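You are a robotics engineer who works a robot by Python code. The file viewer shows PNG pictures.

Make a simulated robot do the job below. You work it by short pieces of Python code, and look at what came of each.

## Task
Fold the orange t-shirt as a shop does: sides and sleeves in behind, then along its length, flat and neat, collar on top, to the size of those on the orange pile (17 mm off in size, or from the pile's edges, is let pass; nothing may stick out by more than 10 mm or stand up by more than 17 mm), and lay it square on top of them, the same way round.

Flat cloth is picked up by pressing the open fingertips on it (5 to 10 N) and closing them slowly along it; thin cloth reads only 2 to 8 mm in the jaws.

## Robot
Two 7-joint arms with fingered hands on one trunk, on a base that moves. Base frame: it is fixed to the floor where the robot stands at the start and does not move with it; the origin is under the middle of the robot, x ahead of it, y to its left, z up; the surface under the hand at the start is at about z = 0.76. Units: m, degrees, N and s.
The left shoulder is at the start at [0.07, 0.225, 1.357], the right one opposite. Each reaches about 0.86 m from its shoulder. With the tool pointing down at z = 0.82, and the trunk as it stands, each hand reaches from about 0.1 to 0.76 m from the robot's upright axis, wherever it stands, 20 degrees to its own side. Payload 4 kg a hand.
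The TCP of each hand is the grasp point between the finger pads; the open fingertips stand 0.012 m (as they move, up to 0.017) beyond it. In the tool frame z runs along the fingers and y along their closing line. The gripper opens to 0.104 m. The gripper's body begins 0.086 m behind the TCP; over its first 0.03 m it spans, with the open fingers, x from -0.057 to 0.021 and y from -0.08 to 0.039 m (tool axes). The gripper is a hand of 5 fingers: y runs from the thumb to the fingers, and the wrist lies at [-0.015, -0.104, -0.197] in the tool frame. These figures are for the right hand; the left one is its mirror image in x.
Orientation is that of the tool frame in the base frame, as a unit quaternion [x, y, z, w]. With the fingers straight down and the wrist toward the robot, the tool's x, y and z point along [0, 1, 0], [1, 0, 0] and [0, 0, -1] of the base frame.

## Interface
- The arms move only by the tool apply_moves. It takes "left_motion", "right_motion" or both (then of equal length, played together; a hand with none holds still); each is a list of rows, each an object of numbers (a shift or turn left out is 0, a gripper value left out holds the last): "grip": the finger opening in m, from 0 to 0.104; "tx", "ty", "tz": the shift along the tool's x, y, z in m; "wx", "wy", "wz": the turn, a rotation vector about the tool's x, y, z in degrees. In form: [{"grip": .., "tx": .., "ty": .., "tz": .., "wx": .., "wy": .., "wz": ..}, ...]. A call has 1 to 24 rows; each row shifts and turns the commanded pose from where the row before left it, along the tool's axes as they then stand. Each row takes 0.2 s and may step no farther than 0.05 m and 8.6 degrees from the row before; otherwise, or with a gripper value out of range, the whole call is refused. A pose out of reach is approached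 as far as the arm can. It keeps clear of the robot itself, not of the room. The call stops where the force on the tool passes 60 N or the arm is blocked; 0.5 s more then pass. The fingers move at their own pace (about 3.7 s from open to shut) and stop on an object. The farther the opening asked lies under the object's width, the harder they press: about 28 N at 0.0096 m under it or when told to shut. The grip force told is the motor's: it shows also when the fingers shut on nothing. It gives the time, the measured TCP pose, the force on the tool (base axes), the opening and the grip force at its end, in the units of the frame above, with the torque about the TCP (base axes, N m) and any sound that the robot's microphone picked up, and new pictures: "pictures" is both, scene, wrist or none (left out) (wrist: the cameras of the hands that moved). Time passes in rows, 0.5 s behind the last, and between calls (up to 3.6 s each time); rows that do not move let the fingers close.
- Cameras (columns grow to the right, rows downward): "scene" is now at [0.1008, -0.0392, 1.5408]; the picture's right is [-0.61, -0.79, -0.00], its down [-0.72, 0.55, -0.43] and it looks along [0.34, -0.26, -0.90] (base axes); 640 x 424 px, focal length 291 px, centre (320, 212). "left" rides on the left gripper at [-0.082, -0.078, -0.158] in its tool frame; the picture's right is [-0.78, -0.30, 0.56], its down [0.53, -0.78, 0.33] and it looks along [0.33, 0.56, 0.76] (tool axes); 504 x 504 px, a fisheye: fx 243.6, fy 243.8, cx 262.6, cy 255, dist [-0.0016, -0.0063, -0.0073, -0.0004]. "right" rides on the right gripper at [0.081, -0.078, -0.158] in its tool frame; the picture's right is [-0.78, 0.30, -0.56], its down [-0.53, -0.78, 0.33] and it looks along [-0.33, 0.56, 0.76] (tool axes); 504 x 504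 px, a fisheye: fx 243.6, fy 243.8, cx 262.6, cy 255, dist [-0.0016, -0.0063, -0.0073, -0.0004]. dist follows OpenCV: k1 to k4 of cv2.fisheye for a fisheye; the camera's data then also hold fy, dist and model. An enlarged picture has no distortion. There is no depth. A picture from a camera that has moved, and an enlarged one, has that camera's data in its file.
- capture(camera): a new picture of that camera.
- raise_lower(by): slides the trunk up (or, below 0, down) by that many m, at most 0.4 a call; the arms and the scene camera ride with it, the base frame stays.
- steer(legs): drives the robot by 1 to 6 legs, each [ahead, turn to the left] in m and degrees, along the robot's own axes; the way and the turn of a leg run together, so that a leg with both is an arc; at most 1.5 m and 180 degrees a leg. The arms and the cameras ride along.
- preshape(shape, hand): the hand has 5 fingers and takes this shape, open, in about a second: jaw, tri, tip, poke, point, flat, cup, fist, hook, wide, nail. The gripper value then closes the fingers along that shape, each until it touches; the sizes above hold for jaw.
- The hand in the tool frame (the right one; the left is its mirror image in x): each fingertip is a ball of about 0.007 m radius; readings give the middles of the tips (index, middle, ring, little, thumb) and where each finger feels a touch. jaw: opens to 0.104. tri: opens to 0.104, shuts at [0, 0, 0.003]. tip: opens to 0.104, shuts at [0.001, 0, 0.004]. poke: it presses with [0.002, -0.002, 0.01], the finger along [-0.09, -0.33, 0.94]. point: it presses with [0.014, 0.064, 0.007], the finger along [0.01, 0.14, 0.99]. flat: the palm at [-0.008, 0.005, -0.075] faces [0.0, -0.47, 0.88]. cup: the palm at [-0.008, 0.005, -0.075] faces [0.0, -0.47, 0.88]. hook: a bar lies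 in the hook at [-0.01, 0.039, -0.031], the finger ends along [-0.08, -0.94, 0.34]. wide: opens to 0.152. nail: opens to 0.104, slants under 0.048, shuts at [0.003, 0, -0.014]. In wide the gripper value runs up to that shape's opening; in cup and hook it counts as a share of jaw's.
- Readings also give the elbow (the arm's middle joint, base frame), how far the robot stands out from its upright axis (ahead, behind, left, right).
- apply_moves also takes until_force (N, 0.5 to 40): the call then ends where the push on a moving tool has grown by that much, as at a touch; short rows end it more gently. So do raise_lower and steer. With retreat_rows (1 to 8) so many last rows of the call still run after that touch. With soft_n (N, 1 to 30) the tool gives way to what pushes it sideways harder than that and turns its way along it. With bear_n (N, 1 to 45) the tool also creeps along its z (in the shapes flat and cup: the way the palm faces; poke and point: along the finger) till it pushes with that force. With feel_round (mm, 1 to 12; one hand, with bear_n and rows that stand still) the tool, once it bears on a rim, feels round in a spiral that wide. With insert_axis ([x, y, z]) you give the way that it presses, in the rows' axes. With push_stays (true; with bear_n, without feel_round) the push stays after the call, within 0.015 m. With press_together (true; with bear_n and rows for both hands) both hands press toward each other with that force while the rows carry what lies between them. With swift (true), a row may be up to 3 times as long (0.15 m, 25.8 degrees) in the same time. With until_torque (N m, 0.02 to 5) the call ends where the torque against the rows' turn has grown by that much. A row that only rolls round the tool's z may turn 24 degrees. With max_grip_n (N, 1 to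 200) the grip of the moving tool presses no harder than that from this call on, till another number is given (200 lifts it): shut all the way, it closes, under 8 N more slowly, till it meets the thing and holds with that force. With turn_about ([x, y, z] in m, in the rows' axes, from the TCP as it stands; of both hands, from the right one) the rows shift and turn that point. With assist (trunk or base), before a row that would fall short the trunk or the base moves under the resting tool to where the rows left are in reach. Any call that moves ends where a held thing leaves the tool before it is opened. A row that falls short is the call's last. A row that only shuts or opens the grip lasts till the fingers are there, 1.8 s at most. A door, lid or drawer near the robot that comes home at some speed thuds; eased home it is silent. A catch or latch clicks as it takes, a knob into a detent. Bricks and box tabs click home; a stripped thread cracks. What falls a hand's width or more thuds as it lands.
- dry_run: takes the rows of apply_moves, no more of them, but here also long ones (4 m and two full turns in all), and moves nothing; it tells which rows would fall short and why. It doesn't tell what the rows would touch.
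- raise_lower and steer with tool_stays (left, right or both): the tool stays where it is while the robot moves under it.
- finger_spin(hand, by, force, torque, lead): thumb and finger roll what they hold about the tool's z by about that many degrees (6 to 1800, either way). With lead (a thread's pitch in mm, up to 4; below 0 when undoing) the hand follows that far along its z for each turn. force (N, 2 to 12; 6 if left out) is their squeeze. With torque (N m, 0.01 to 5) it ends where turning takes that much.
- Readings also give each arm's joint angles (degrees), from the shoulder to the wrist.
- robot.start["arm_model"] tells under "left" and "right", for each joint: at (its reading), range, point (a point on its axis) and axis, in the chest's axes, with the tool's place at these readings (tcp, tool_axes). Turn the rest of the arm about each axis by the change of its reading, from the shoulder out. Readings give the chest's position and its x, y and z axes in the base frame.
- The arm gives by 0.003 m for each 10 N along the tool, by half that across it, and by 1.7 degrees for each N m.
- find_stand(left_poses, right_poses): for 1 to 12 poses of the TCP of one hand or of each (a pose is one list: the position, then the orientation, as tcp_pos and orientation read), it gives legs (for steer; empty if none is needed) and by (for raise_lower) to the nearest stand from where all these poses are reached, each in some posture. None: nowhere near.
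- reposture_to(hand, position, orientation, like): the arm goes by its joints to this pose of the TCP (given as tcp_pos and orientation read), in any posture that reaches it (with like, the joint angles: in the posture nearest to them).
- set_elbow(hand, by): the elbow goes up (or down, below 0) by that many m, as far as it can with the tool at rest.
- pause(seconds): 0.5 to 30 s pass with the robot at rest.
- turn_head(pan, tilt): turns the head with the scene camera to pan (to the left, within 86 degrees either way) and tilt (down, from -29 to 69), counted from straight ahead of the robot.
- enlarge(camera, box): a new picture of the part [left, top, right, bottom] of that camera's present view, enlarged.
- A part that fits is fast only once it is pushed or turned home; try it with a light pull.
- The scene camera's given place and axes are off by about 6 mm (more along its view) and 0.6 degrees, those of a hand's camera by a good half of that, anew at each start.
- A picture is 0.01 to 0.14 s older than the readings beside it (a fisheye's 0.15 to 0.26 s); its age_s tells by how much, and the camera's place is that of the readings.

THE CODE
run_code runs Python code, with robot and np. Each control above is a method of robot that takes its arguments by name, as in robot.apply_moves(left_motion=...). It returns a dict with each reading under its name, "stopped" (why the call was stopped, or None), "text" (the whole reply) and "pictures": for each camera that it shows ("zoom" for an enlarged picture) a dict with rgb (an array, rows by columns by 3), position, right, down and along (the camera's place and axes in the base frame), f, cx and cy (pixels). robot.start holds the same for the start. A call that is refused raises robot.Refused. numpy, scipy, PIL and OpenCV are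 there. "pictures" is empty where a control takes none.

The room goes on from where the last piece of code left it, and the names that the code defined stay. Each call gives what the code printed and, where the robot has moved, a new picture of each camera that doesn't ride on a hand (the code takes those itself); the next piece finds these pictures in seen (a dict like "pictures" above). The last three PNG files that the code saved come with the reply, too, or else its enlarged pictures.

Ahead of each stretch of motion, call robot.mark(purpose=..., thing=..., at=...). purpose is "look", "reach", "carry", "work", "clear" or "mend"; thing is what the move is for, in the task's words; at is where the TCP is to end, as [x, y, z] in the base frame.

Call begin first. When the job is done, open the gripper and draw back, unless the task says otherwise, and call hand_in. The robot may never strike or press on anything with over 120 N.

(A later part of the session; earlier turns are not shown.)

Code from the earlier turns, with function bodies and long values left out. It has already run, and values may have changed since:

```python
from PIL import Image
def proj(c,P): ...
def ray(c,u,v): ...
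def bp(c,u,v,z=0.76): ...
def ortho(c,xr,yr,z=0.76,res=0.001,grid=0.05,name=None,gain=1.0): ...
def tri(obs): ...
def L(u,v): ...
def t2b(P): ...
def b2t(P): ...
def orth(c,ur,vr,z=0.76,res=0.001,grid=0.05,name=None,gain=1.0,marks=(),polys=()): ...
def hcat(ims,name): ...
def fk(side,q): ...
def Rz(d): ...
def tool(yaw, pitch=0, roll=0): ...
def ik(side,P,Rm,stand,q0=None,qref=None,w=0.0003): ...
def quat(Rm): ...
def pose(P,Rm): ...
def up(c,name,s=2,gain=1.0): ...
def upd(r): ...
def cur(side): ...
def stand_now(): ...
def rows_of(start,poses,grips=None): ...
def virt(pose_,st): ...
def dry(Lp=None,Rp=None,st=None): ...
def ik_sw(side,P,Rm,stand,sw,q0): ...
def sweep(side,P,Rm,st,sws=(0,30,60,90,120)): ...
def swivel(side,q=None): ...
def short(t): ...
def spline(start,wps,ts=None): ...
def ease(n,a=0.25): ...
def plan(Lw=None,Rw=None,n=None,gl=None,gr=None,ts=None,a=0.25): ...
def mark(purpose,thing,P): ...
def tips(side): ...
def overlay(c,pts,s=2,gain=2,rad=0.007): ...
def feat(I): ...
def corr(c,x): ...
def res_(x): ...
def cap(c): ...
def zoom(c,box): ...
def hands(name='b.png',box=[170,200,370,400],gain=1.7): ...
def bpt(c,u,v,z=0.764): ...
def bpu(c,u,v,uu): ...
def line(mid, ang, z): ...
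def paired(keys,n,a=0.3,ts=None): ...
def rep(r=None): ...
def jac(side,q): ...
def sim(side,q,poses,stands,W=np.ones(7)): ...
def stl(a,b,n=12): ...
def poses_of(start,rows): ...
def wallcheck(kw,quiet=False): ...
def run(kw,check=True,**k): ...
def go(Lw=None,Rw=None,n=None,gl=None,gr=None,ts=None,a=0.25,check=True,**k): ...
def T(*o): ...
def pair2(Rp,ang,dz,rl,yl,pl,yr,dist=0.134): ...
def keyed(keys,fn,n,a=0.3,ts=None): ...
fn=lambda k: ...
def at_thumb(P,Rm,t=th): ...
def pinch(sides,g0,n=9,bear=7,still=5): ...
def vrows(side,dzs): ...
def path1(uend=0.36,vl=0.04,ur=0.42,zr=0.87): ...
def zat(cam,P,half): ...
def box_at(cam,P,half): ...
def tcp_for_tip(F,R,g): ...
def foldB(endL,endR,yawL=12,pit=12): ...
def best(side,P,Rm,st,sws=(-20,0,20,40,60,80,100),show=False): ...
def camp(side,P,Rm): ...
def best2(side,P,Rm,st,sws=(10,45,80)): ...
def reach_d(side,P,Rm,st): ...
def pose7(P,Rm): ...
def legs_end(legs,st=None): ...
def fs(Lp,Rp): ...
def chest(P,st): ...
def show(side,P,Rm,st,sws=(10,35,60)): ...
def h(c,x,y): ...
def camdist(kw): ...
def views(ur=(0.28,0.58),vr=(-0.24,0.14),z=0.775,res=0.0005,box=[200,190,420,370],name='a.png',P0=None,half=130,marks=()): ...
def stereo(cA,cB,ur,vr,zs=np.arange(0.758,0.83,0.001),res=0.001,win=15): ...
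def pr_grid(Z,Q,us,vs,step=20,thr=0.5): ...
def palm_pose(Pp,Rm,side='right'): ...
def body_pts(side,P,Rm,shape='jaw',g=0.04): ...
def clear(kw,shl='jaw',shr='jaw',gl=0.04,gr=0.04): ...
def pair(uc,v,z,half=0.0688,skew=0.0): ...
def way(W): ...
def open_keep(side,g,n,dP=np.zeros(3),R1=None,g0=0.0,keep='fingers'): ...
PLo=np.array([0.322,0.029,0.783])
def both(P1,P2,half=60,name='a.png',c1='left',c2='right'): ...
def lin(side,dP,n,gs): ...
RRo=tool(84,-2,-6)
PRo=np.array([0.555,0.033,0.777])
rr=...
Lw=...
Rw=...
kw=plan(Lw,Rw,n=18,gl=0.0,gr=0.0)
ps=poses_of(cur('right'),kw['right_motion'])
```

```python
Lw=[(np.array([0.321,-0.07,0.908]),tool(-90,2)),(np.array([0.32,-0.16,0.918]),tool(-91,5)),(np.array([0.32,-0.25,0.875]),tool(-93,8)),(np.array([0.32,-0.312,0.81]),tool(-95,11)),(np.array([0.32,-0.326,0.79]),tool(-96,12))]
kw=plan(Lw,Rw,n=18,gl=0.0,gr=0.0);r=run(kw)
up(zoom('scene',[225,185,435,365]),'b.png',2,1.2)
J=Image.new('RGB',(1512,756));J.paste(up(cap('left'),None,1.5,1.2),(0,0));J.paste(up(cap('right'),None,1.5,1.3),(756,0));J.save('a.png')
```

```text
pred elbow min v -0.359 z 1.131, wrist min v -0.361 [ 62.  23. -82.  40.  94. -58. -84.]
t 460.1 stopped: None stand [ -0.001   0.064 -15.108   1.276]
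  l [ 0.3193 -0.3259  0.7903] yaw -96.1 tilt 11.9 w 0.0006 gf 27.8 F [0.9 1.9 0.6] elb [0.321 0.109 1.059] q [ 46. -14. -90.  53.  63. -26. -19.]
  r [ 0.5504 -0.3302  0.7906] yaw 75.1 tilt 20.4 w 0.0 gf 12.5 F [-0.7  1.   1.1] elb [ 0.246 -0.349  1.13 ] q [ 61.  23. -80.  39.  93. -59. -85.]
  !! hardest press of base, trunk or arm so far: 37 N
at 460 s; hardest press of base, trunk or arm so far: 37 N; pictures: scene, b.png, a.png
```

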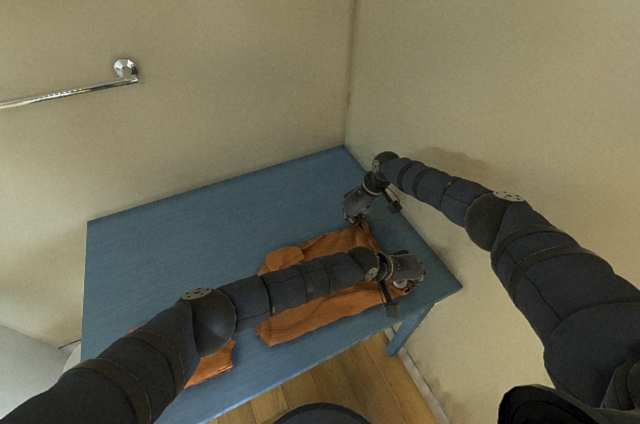

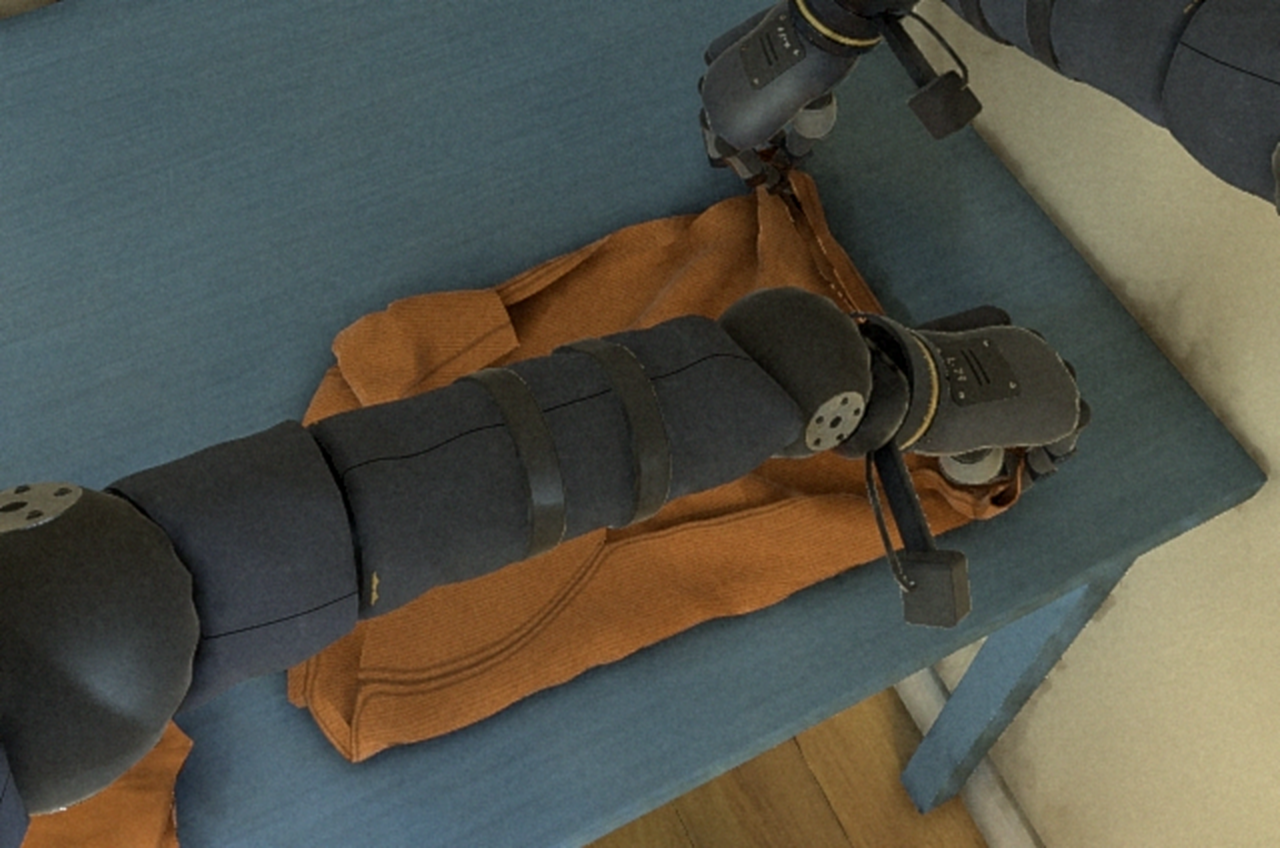

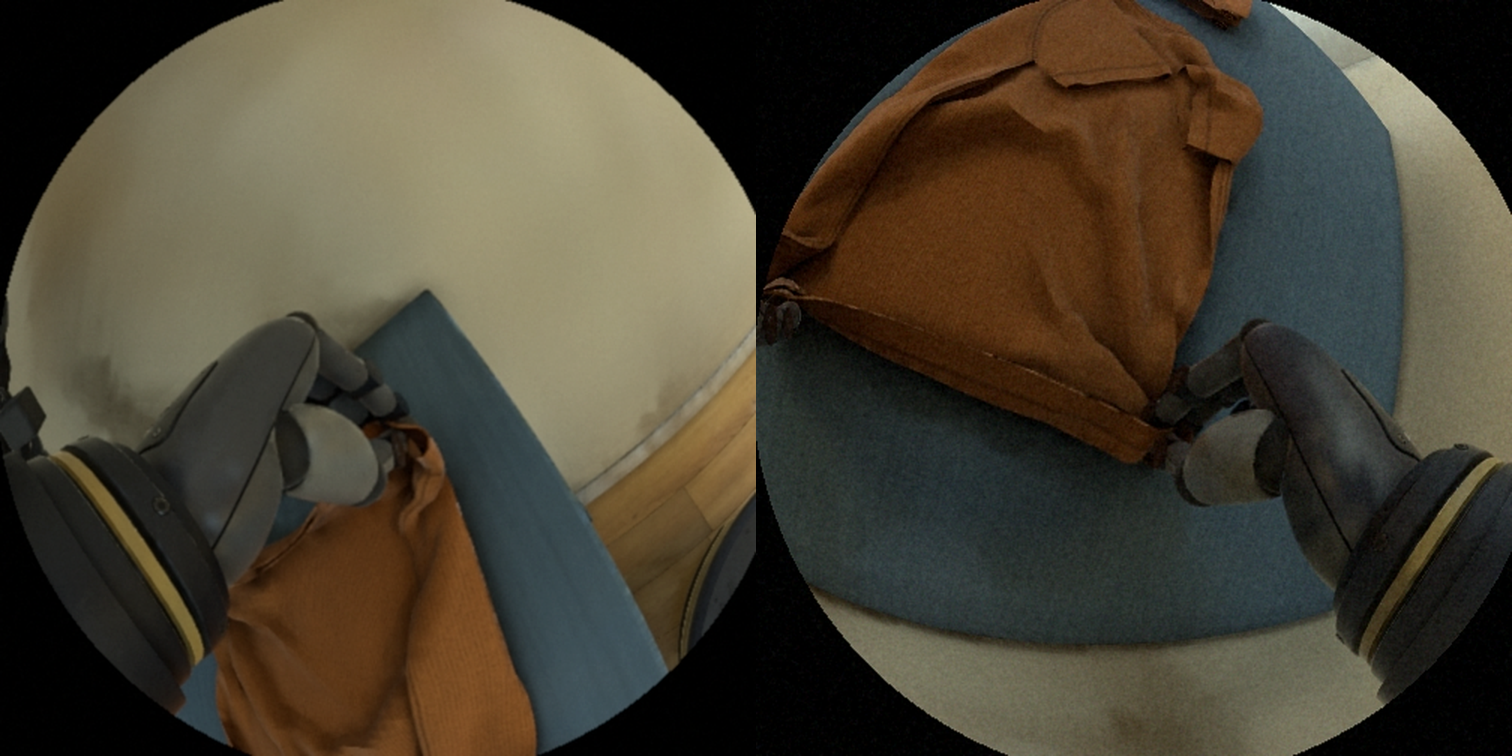

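```python
rl,pl=open_keep('left',0.026,6,np.array([0,-0.002,-0.004]),tool(-97,14),keep='thumb')
rr,pr=open_keep('right',0.026,6,np.array([0,-0.006,-0.006]),tool(75,-20,-8),keep='fingers')
kw=dict(left_motion=rl+[dict(grip=0.026)],right_motion=rr+[dict(grip=0.026)]);print(robot.dry_run(**kw)['text'][:200])
r=run(kw)
both(cur('left')[0],cur('right')[0],80)
J=Image.new('RGB',(1512,756));J.paste(up(cap('left'),None,1.5,1.2),(0,0));J.paste(up(cap('right'),None,1.5,1.3),(756,0));J.save('b.png')
```

```text
every row is in reach
left fingertips at the last pose, as now bent (base frame): [[0.174, -0.433, 0.788], [0.19, -0.442, 0.787], [0.206, -0.442, 0.789], [0.22, -0.448, 0.802], [0.184, -0.432, 0.792]]
  pred elbow min v -0.355 z 1.130, wrist min v -0.374 [ 61.  24. -80.  38.  93. -58. -87.]
t 462.2 stopped: None stand [ -0.001   0.063 -15.108   1.277]
  l [ 0.318  -0.3355  0.7896] yaw -96.5 tilt 13.2 w 0.0241 gf 0.0 F [1.6 0.4 1.2] elb [0.324 0.097 1.071] q [ 49. -16. -95.  49.  73. -22. -22.]
  r [ 0.5466 -0.3484  0.7883] yaw 75.4 tilt 21.4 w 0.0249 gf 0.1 F [-0.7  1.  -0.9] elb [ 0.241 -0.355  1.13 ] q [ 61.  24. -80.  38.  92. -59. -87.]
  !! hardest press of base, trunk or arm so far: 37 N
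at 462 s; hardest press of base, trunk or arm so far: 37 N; pictures: scene, a.png, b.png
```

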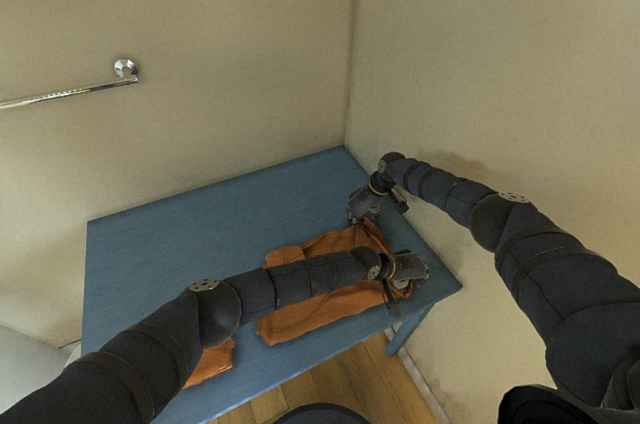

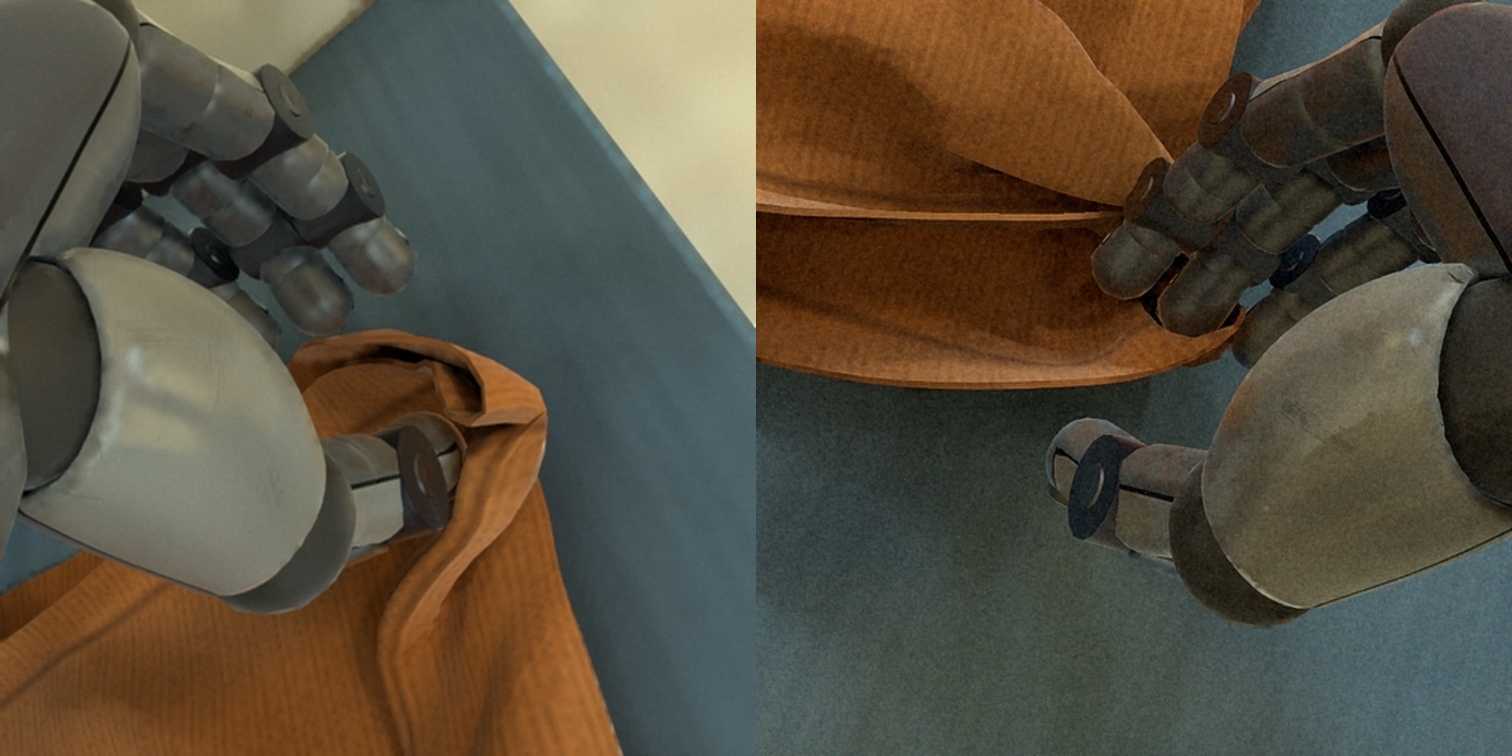

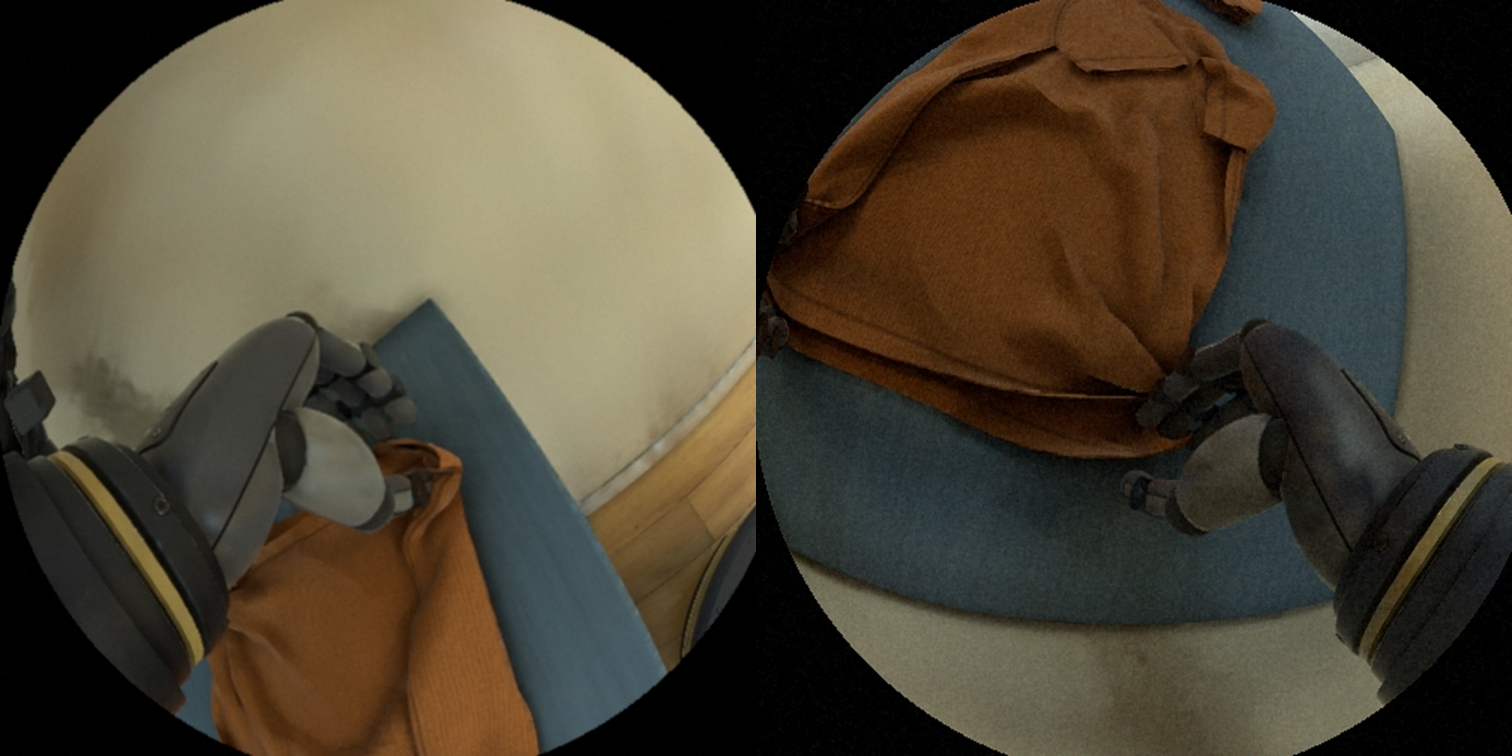

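```python
PL,RL=cur('left');PR,RR=cur('right')
Lw=[(PL+[0,-0.006,0.012],tool(-97,15)),(PL+[0,0.0,0.045],tool(-96,15)),(np.array([0.36,-0.22,0.88]),tool(-85,10))]
Rw=[(PR+[0.004,-0.012,0.004],tool(75,-22,-8)),(PR+[0.008,-0.012,0.035],tool(73,-22,-7)),(np.array([0.57,-0.32,0.855]),tool(60,-14,-5))]
kw=plan(Lw,Rw,n=9,ts=[0,0.25,0.5,1],gl=0.026,gr=0.026);print(robot.dry_run(**kw)['text'][:200]);print(clear(kw));r=run(kw)
r=robot.set_elbow(hand='right',by=-0.08);rep(r);print(swivel('right'))
Lw=[(np.array([0.43,-0.06,0.90]),tool(-60,8)),(np.array([0.55,0.06,0.89]),tool(-30,8))]
Rw=[(np.array([0.58,-0.315,0.86]),tool(35,-4,0)),(np.array([0.575,-0.315,0.86]),tool(5,4,0))]
kw=plan(Lw,Rw,n=14,gl=0.042,gr=0.042);print(robot.dry_run(**kw)['text'][:200]);print(clear(kw),wallcheck(kw))
```

```text
every row is in reach
left fingertips at the last pose, as now bent (base frame): [[0.253, -0.347, 0.879], [0.269, -0.351, 0.879], [0.284, -0.356, 0.883], [0.3, -0.359, 0.895], [0.269, -0.309, 0.873]]
[0.07  0.071 0.071 0.075 0.078 0.077 0.076 0.079 0.081]
  pred elbow min v -0.371 z 1.130, wrist min v -0.379 [ 66.  27. -79.  47.  93. -60. -65.]
t 465.1 stopped: None stand [ -0.001   0.064 -15.111   1.276]
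  l [ 0.36   -0.2194  0.8795] yaw -85.1 tilt 10.5 w 0.0241 gf 0.1 F [-0.2  1.   0.5] elb [0.375 0.23  1.062] q [ 49.   9. -83.  92.  39. -44.  14.]
  r [ 0.5706 -0.3195  0.8557] yaw 59.8 tilt 15.2 w 0.0249 gf 0.0 F [-2.  -2.1 -1.8] elb [ 0.245 -0.371  1.159] q [ 67.  27. -80.  47.  94. -60. -64.]
  !! hardest press of base, trunk or arm so far: 37 N
t 466.9 stopped: None stand [ -0.001   0.064 -15.111   1.276]
  l [ 0.3601 -0.2198  0.8795] yaw -85.2 tilt 10.5 w 0.0241 gf 0.0 F [0.  1.9 1.3] elb [0.375 0.229 1.062] q [ 49.   9. -83.  92.  39. -45.  14.]
  r [ 0.5703 -0.3196  0.8546] yaw 60.0 tilt 14.9 w 0.0249 gf 0.0 F [-0.5  0.   0.5] elb [ 0.237 -0.313  1.083] q [ 50.  15. -26.  47.  49. -79. -72.]
  !! hardest press of base, trunk or arm so far: 37 N
30.890345898387086
every row is in reach
left fingertips at the last pose, as now bent (base frame): [[0.546, -0.15, 0.889], [0.559, -0.139, 0.889], [0.571, -0.129, 0.893], [0.583, -0.118, 0.905], [0.524, -0.114, 0.885]
  pred elbow min v -0.315 z 1.006, wrist min v -0.380 [ 29.  15. -12.  75.  29. -61. -14.]
[0.084 0.092 0.105 0.123 0.142 0.154 0.167 0.182 0.199 0.218 0.238 0.243 0.239 0.238] True
at 467 s; hardest press of base, trunk or arm so far: 37 N; pictures: scene
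```

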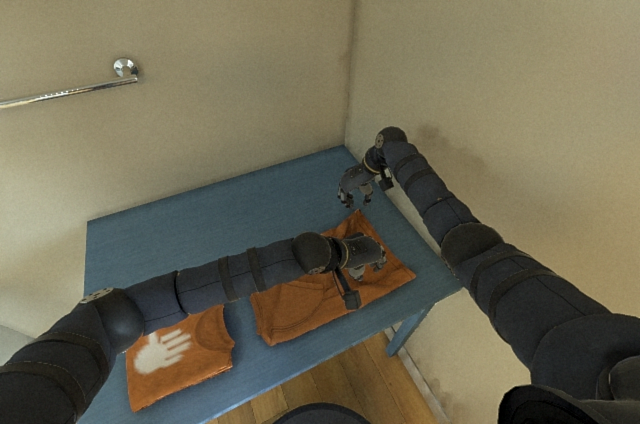

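```python
mark('mend','far sleeve and hem corner of the orange t-shirt',np.array([0.55,0.06,0.89]))
r=run(kw)
zs_=zoom('scene',[225,185,435,365]);up(zs_,'b.png',2,1.2)
orth(zs_,(0.27,0.64),(-0.42,0.12),z=0.768,res=0.0005,grid=0.02,gain=1.25,name='a.png')
J=Image.new('RGB',(1512,756));J.paste(up(cap('left'),None,1.5,1.2),(0,0));J.paste(up(cap('right'),None,1.5,1.3),(756,0));J.save('c.png')
```

```text
pred elbow min v -0.315 z 1.006, wrist min v -0.380 [ 29.  15. -12.  75.  29. -61. -14.]
t 470.2 stopped: None stand [ -0.001   0.064 -15.108   1.276]
  l [0.5493 0.0607 0.8905] yaw -29.9 tilt 7.6 w 0.0403 gf 0.1 F [0.5 0.9 1.7] elb [0.332 0.428 1.078] q [ 36.  43. -61. 110.  18. -60.  51.]
  r [ 0.5752 -0.3147  0.8611] yaw 4.9 tilt 4.1 w 0.0409 gf 0.2 F [ 1.1 -0.  -0.2] elb [ 0.154 -0.294  1.006] q [ 29.  15. -12.  75.  28. -62. -14.]
  !! hardest press of base, trunk or arm so far: 37 N
at 470 s; hardest press of base, trunk or arm so far: 37 N; pictures: scene, b.png, a.png, c.png
```

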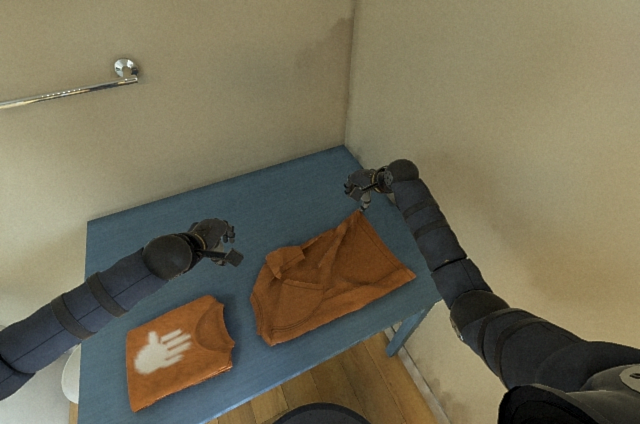

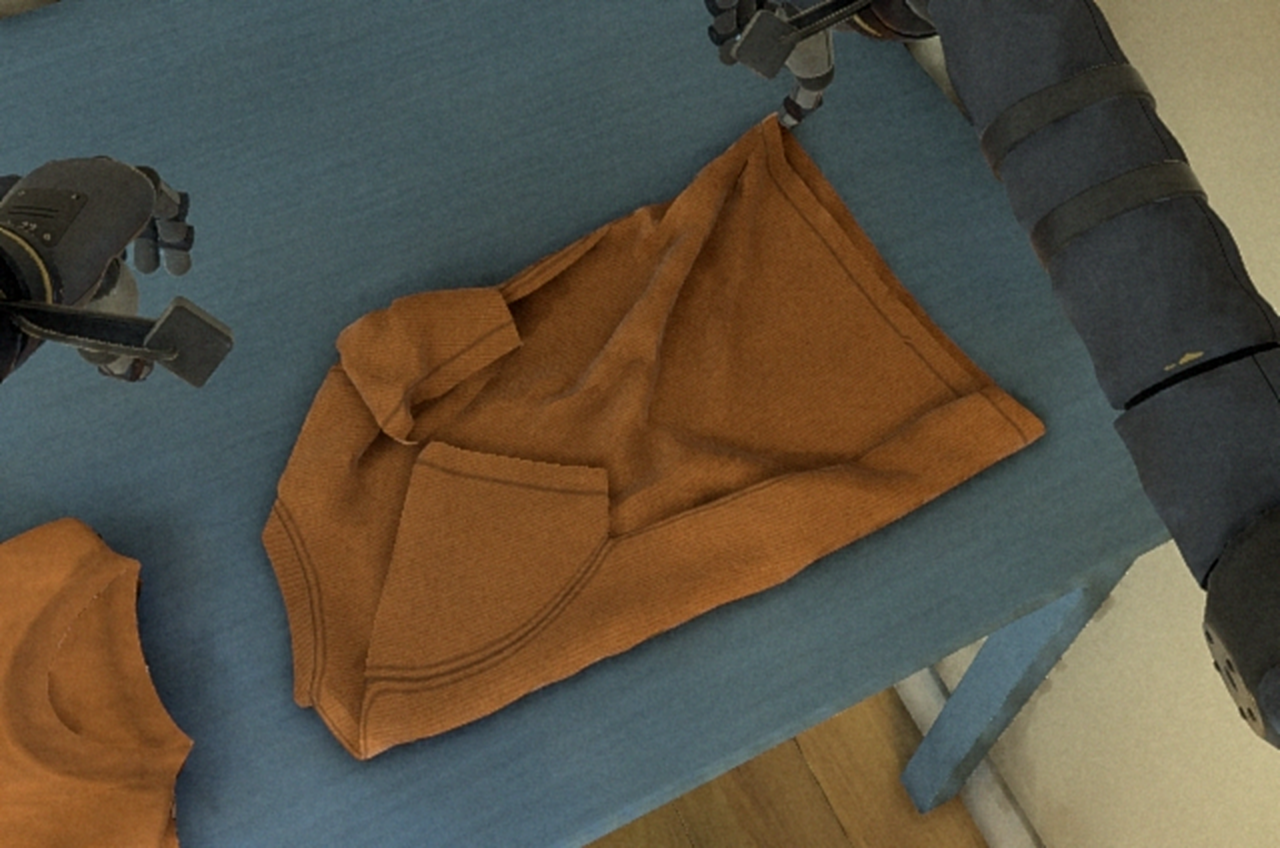

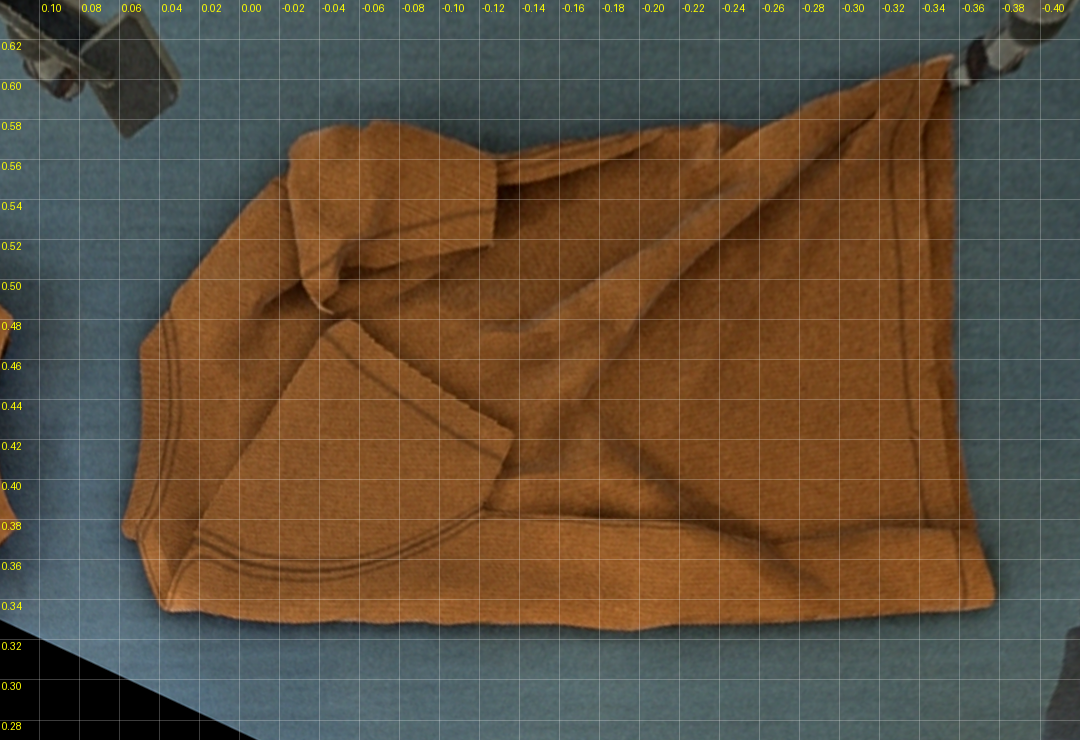

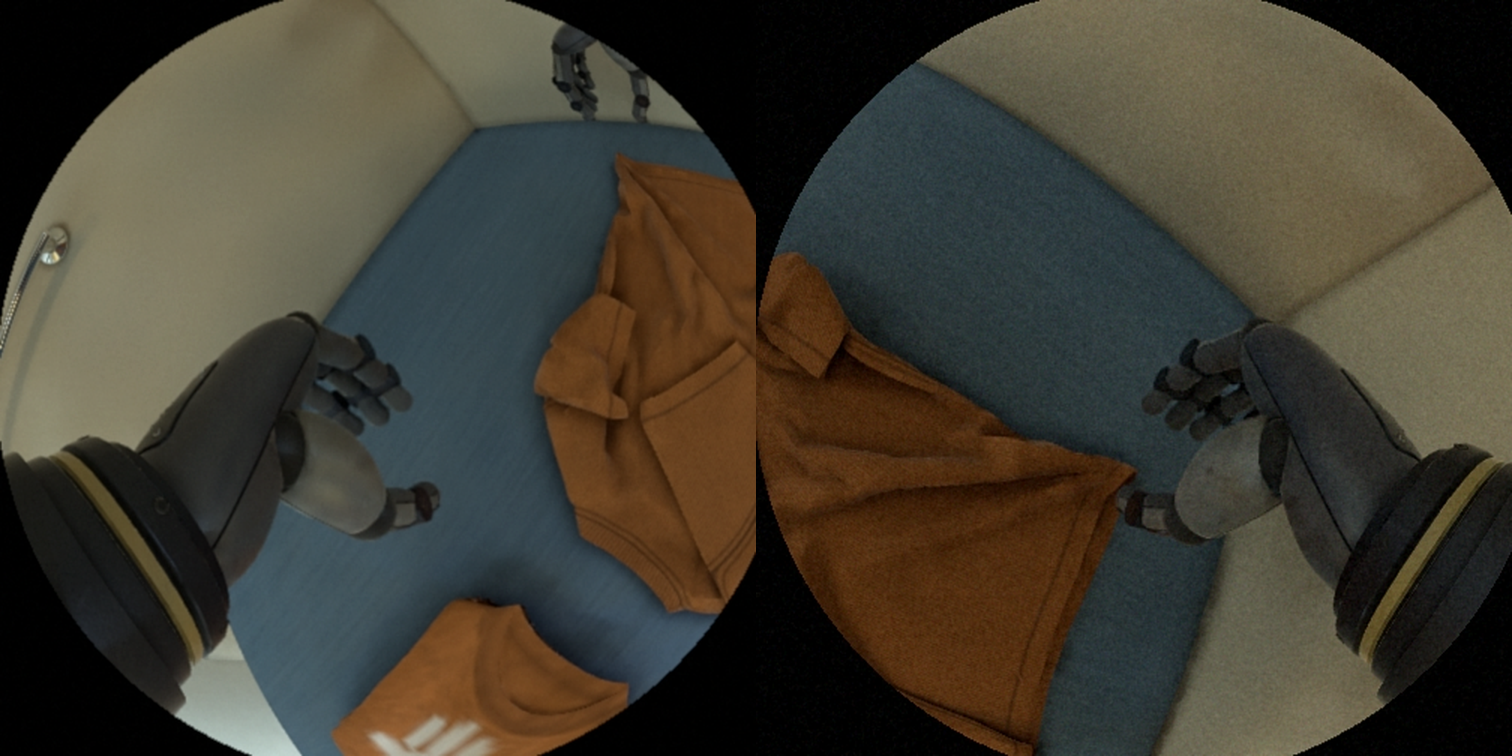

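```python
P0=np.array([0.52,-0.06,0.775]);zl=zat('left',P0,55);zs1=zat('scene',P0,28)
up(zl,'a.png',2,1.4);up(zs1,'b.png',2,1.3)
Z,Q,us,vs=stereo(zs1,zl,(0.45,0.59),(-0.15,0.02),win=11);pr_grid(Z,Q,us,vs,step=10,thr=0.5)
P1=np.array([0.57,-0.31,0.77]);zr=zat('right',P1,70);zs2=zat('scene',P1,28)
Z,Q,us,vs=stereo(zs2,zr,(0.52,0.63),(-0.37,-0.22),win=11);pr_grid(Z,Q,us,vs,step=10,thr=0.5)
up(zr,'c.png',2,1.7)
```

```text
u\v  0.01  0.00 -0.01 -0.02 -0.03 -0.04 -0.05 -0.06 -0.07 -0.08 -0.09 -0.10 -0.11 -0.12 -0.13 -0.14 -0.15
 0.585     .     .     .     .     .     .     .    15    21    19    12     1     1    -2    -1    -2     6
 0.575     .     .     .     .     .     .     .    22    32    24    17    14    11     5     4     9     9
 0.565     .     .     .    40    11    27    33    34    34    32    29    22    17    19    17    19    20
 0.555     .     .     .    11    14    30    35    37    35    43    33    29    25    25    24    23    23
 0.545    -2     3    10    11    22    36    35    36    66    54    41    35    32    28    27    24    20
 0.535     3     9    10    14    23    24    37    38    36    29    31    50    43    24    24    22    20
 0.525     7     9    11    22    24    28    35    36    34    30    22    24    24    23    21    21     6
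 0.515     7     8    16    17    17    33    56    33    25    21    22    23    22    18    17    14     4
 0.505     9    14    16    18    22    25    31    16    13    12    11     8     7     5     6     .     .
 0.495     .     .    18    13    12    27    18    16    13     9     8     8     8     6     7     .     .
 0.485     .     .    14    11    12     5    20    13     9     9     9     8    10    10    10     .     .
 0.475     .     .     0     8     8     8    13    14    10     6     4     .     .    37    30    26    29
 0.465     .    -2    14    22    66     9    12    15    19    13     1     .    34     5    31    26     .
 0.455     0     9    27    29    59    10    13    13    11     9     .     .     .     .     .     .     .
   u\v -0.23 -0.24 -0.25 -0.26 -0.27 -0.28 -0.29 -0.30 -0.31 -0.32 -0.33 -0.34 -0.35 -0.36 -0.37
 0.625     .     .     6     .     .     1     4     4     1     7    54     0    -2     .     .
 0.615     .     .     .     .     .     1    -1     7     3    69     4     4    13     .     .
 0.605     .     .    -2     .     .    13     4     .     9    10    13    15    20    -2     .
 0.595    -2     0     0     1    -1     2    15    18    21    18    16     4     1     3     .
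 0.585     6     6     5     2     9    15    24    27    25    20    15     7    -2     .     .
 0.575    12    12     7    17    24    25    24    28    30    26    23    23    -2     .     .
 0.565    17    14    13    29    27    30    29    26    29    35    -1    -1    -2    -2    -2
 0.555    17    17    42    32    47    -2    38    31    14     5     2     5    -1    -1     0
 0.545     .     .    45    43     1    11    32    23     8     8     0     2    -1    -1    -1
 0.535     .     .    58    29    13    43    39     9     6     .     2     0     0     0     5
 0.525     .     .     .    22     5    55    40     6     .     4     2     0     4     4     2
at 470 s; hardest press of base, trunk or arm so far: 37 N; pictures: a.png, b.png, c.png
```

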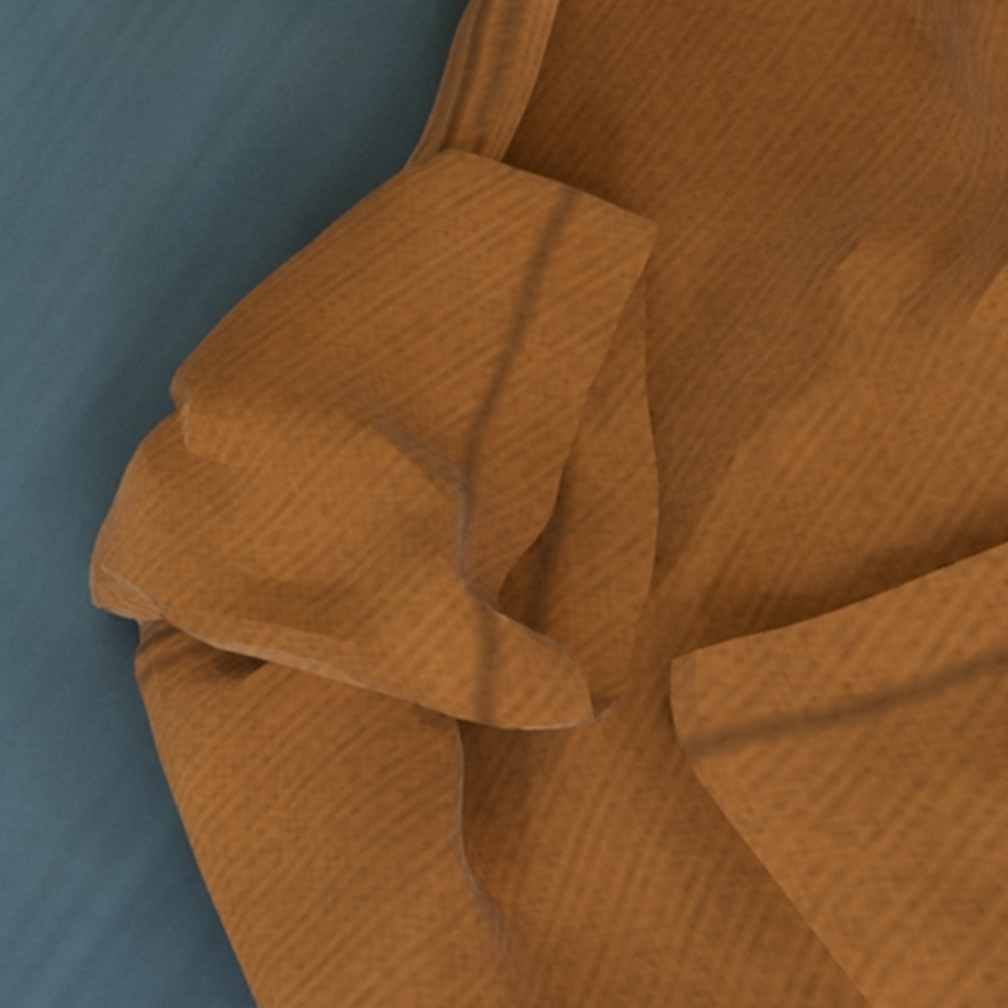

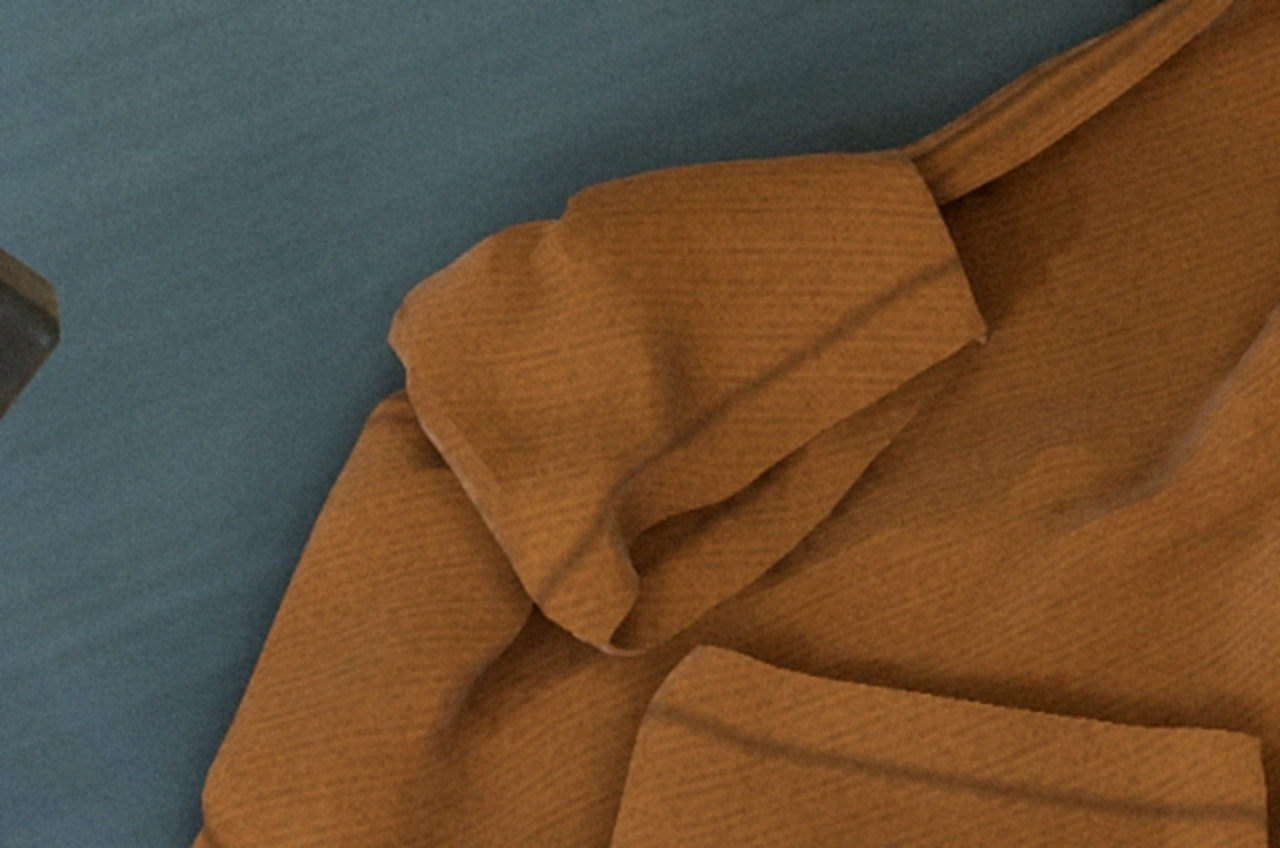

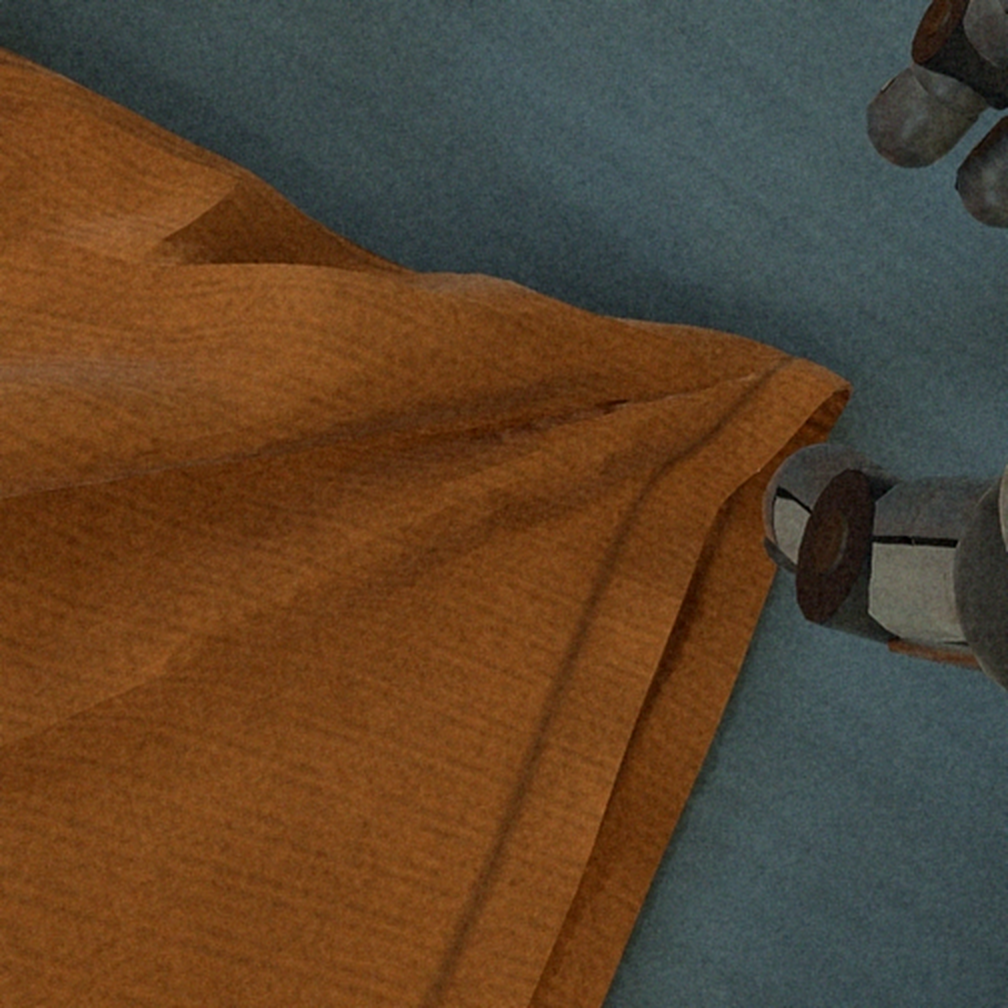

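```python
RLs=tool(-84,0);PLs=np.array([0.515,-0.039,0.787]);RRs=tool(0,3);PRs=np.array([0.600,-0.334,0.777])
Lw=[(np.array([0.525,-0.015,0.85]),tool(-68,3)),(PLs+[0,0,0.03],RLs),(PLs,RLs)]
Rw=[(np.array([0.59,-0.327,0.838]),tool(2,3)),(PRs+[0,0,0.03],RRs),(PRs,RRs)]
kw=plan(Lw,Rw,n=14,ts=[0,0.55,0.82,1],gl=0.03,gr=0.042);print(clear(kw));r=run(kw)
both(PLs,PRs,70)
print(np.round(tips('left'),3));print(np.round(tips('right'),3))
up(zat('right',np.array([0.5,-0.06,0.78]),50),'b.png',2,1.6)
```

```text
[0.237 0.238 0.24  0.226 0.211 0.197 0.186 0.175 0.161 0.151 0.151 0.151 0.15  0.15 ]
  pred elbow min v -0.294 z 1.007, wrist min v -0.349 [ 35.  11. -13.  51.  27. -45. -17.]
t 473.5 stopped: None stand [ -0.001   0.064 -15.108   1.276]
  l [ 0.5149 -0.0394  0.7869] yaw -84.1 tilt 0.3 w 0.03 gf 0.1 F [1.5 2.4 0.7] elb [0.391 0.329 1.092] q [ 52.  27. -84.  76.  76. -36. -27.]
  r [ 0.5999 -0.3345  0.7769] yaw -0.1 tilt 3.1 w 0.0409 gf 0.0 F [ 0.1 -0.6  1.4] elb [ 0.185 -0.287  1.022] q [ 35.  12. -16.  51.  29. -44. -15.]
  !! hardest press of base, trunk or arm so far: 37 N
[[ 0.511 -0.062  0.784]
 [ 0.528 -0.06   0.783]
 [ 0.544 -0.06   0.787]
 [ 0.56  -0.059  0.799]
 [ 0.513 -0.016  0.784]]
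[[ 0.629 -0.328  0.774]
 [ 0.627 -0.346  0.774]
 [ 0.628 -0.362  0.778]
 [ 0.63  -0.378  0.791]
 [ 0.571 -0.335  0.773]]
at 474 s; hardest press of base, trunk or arm so far: 37 N; pictures: scene, a.png, b.png
```

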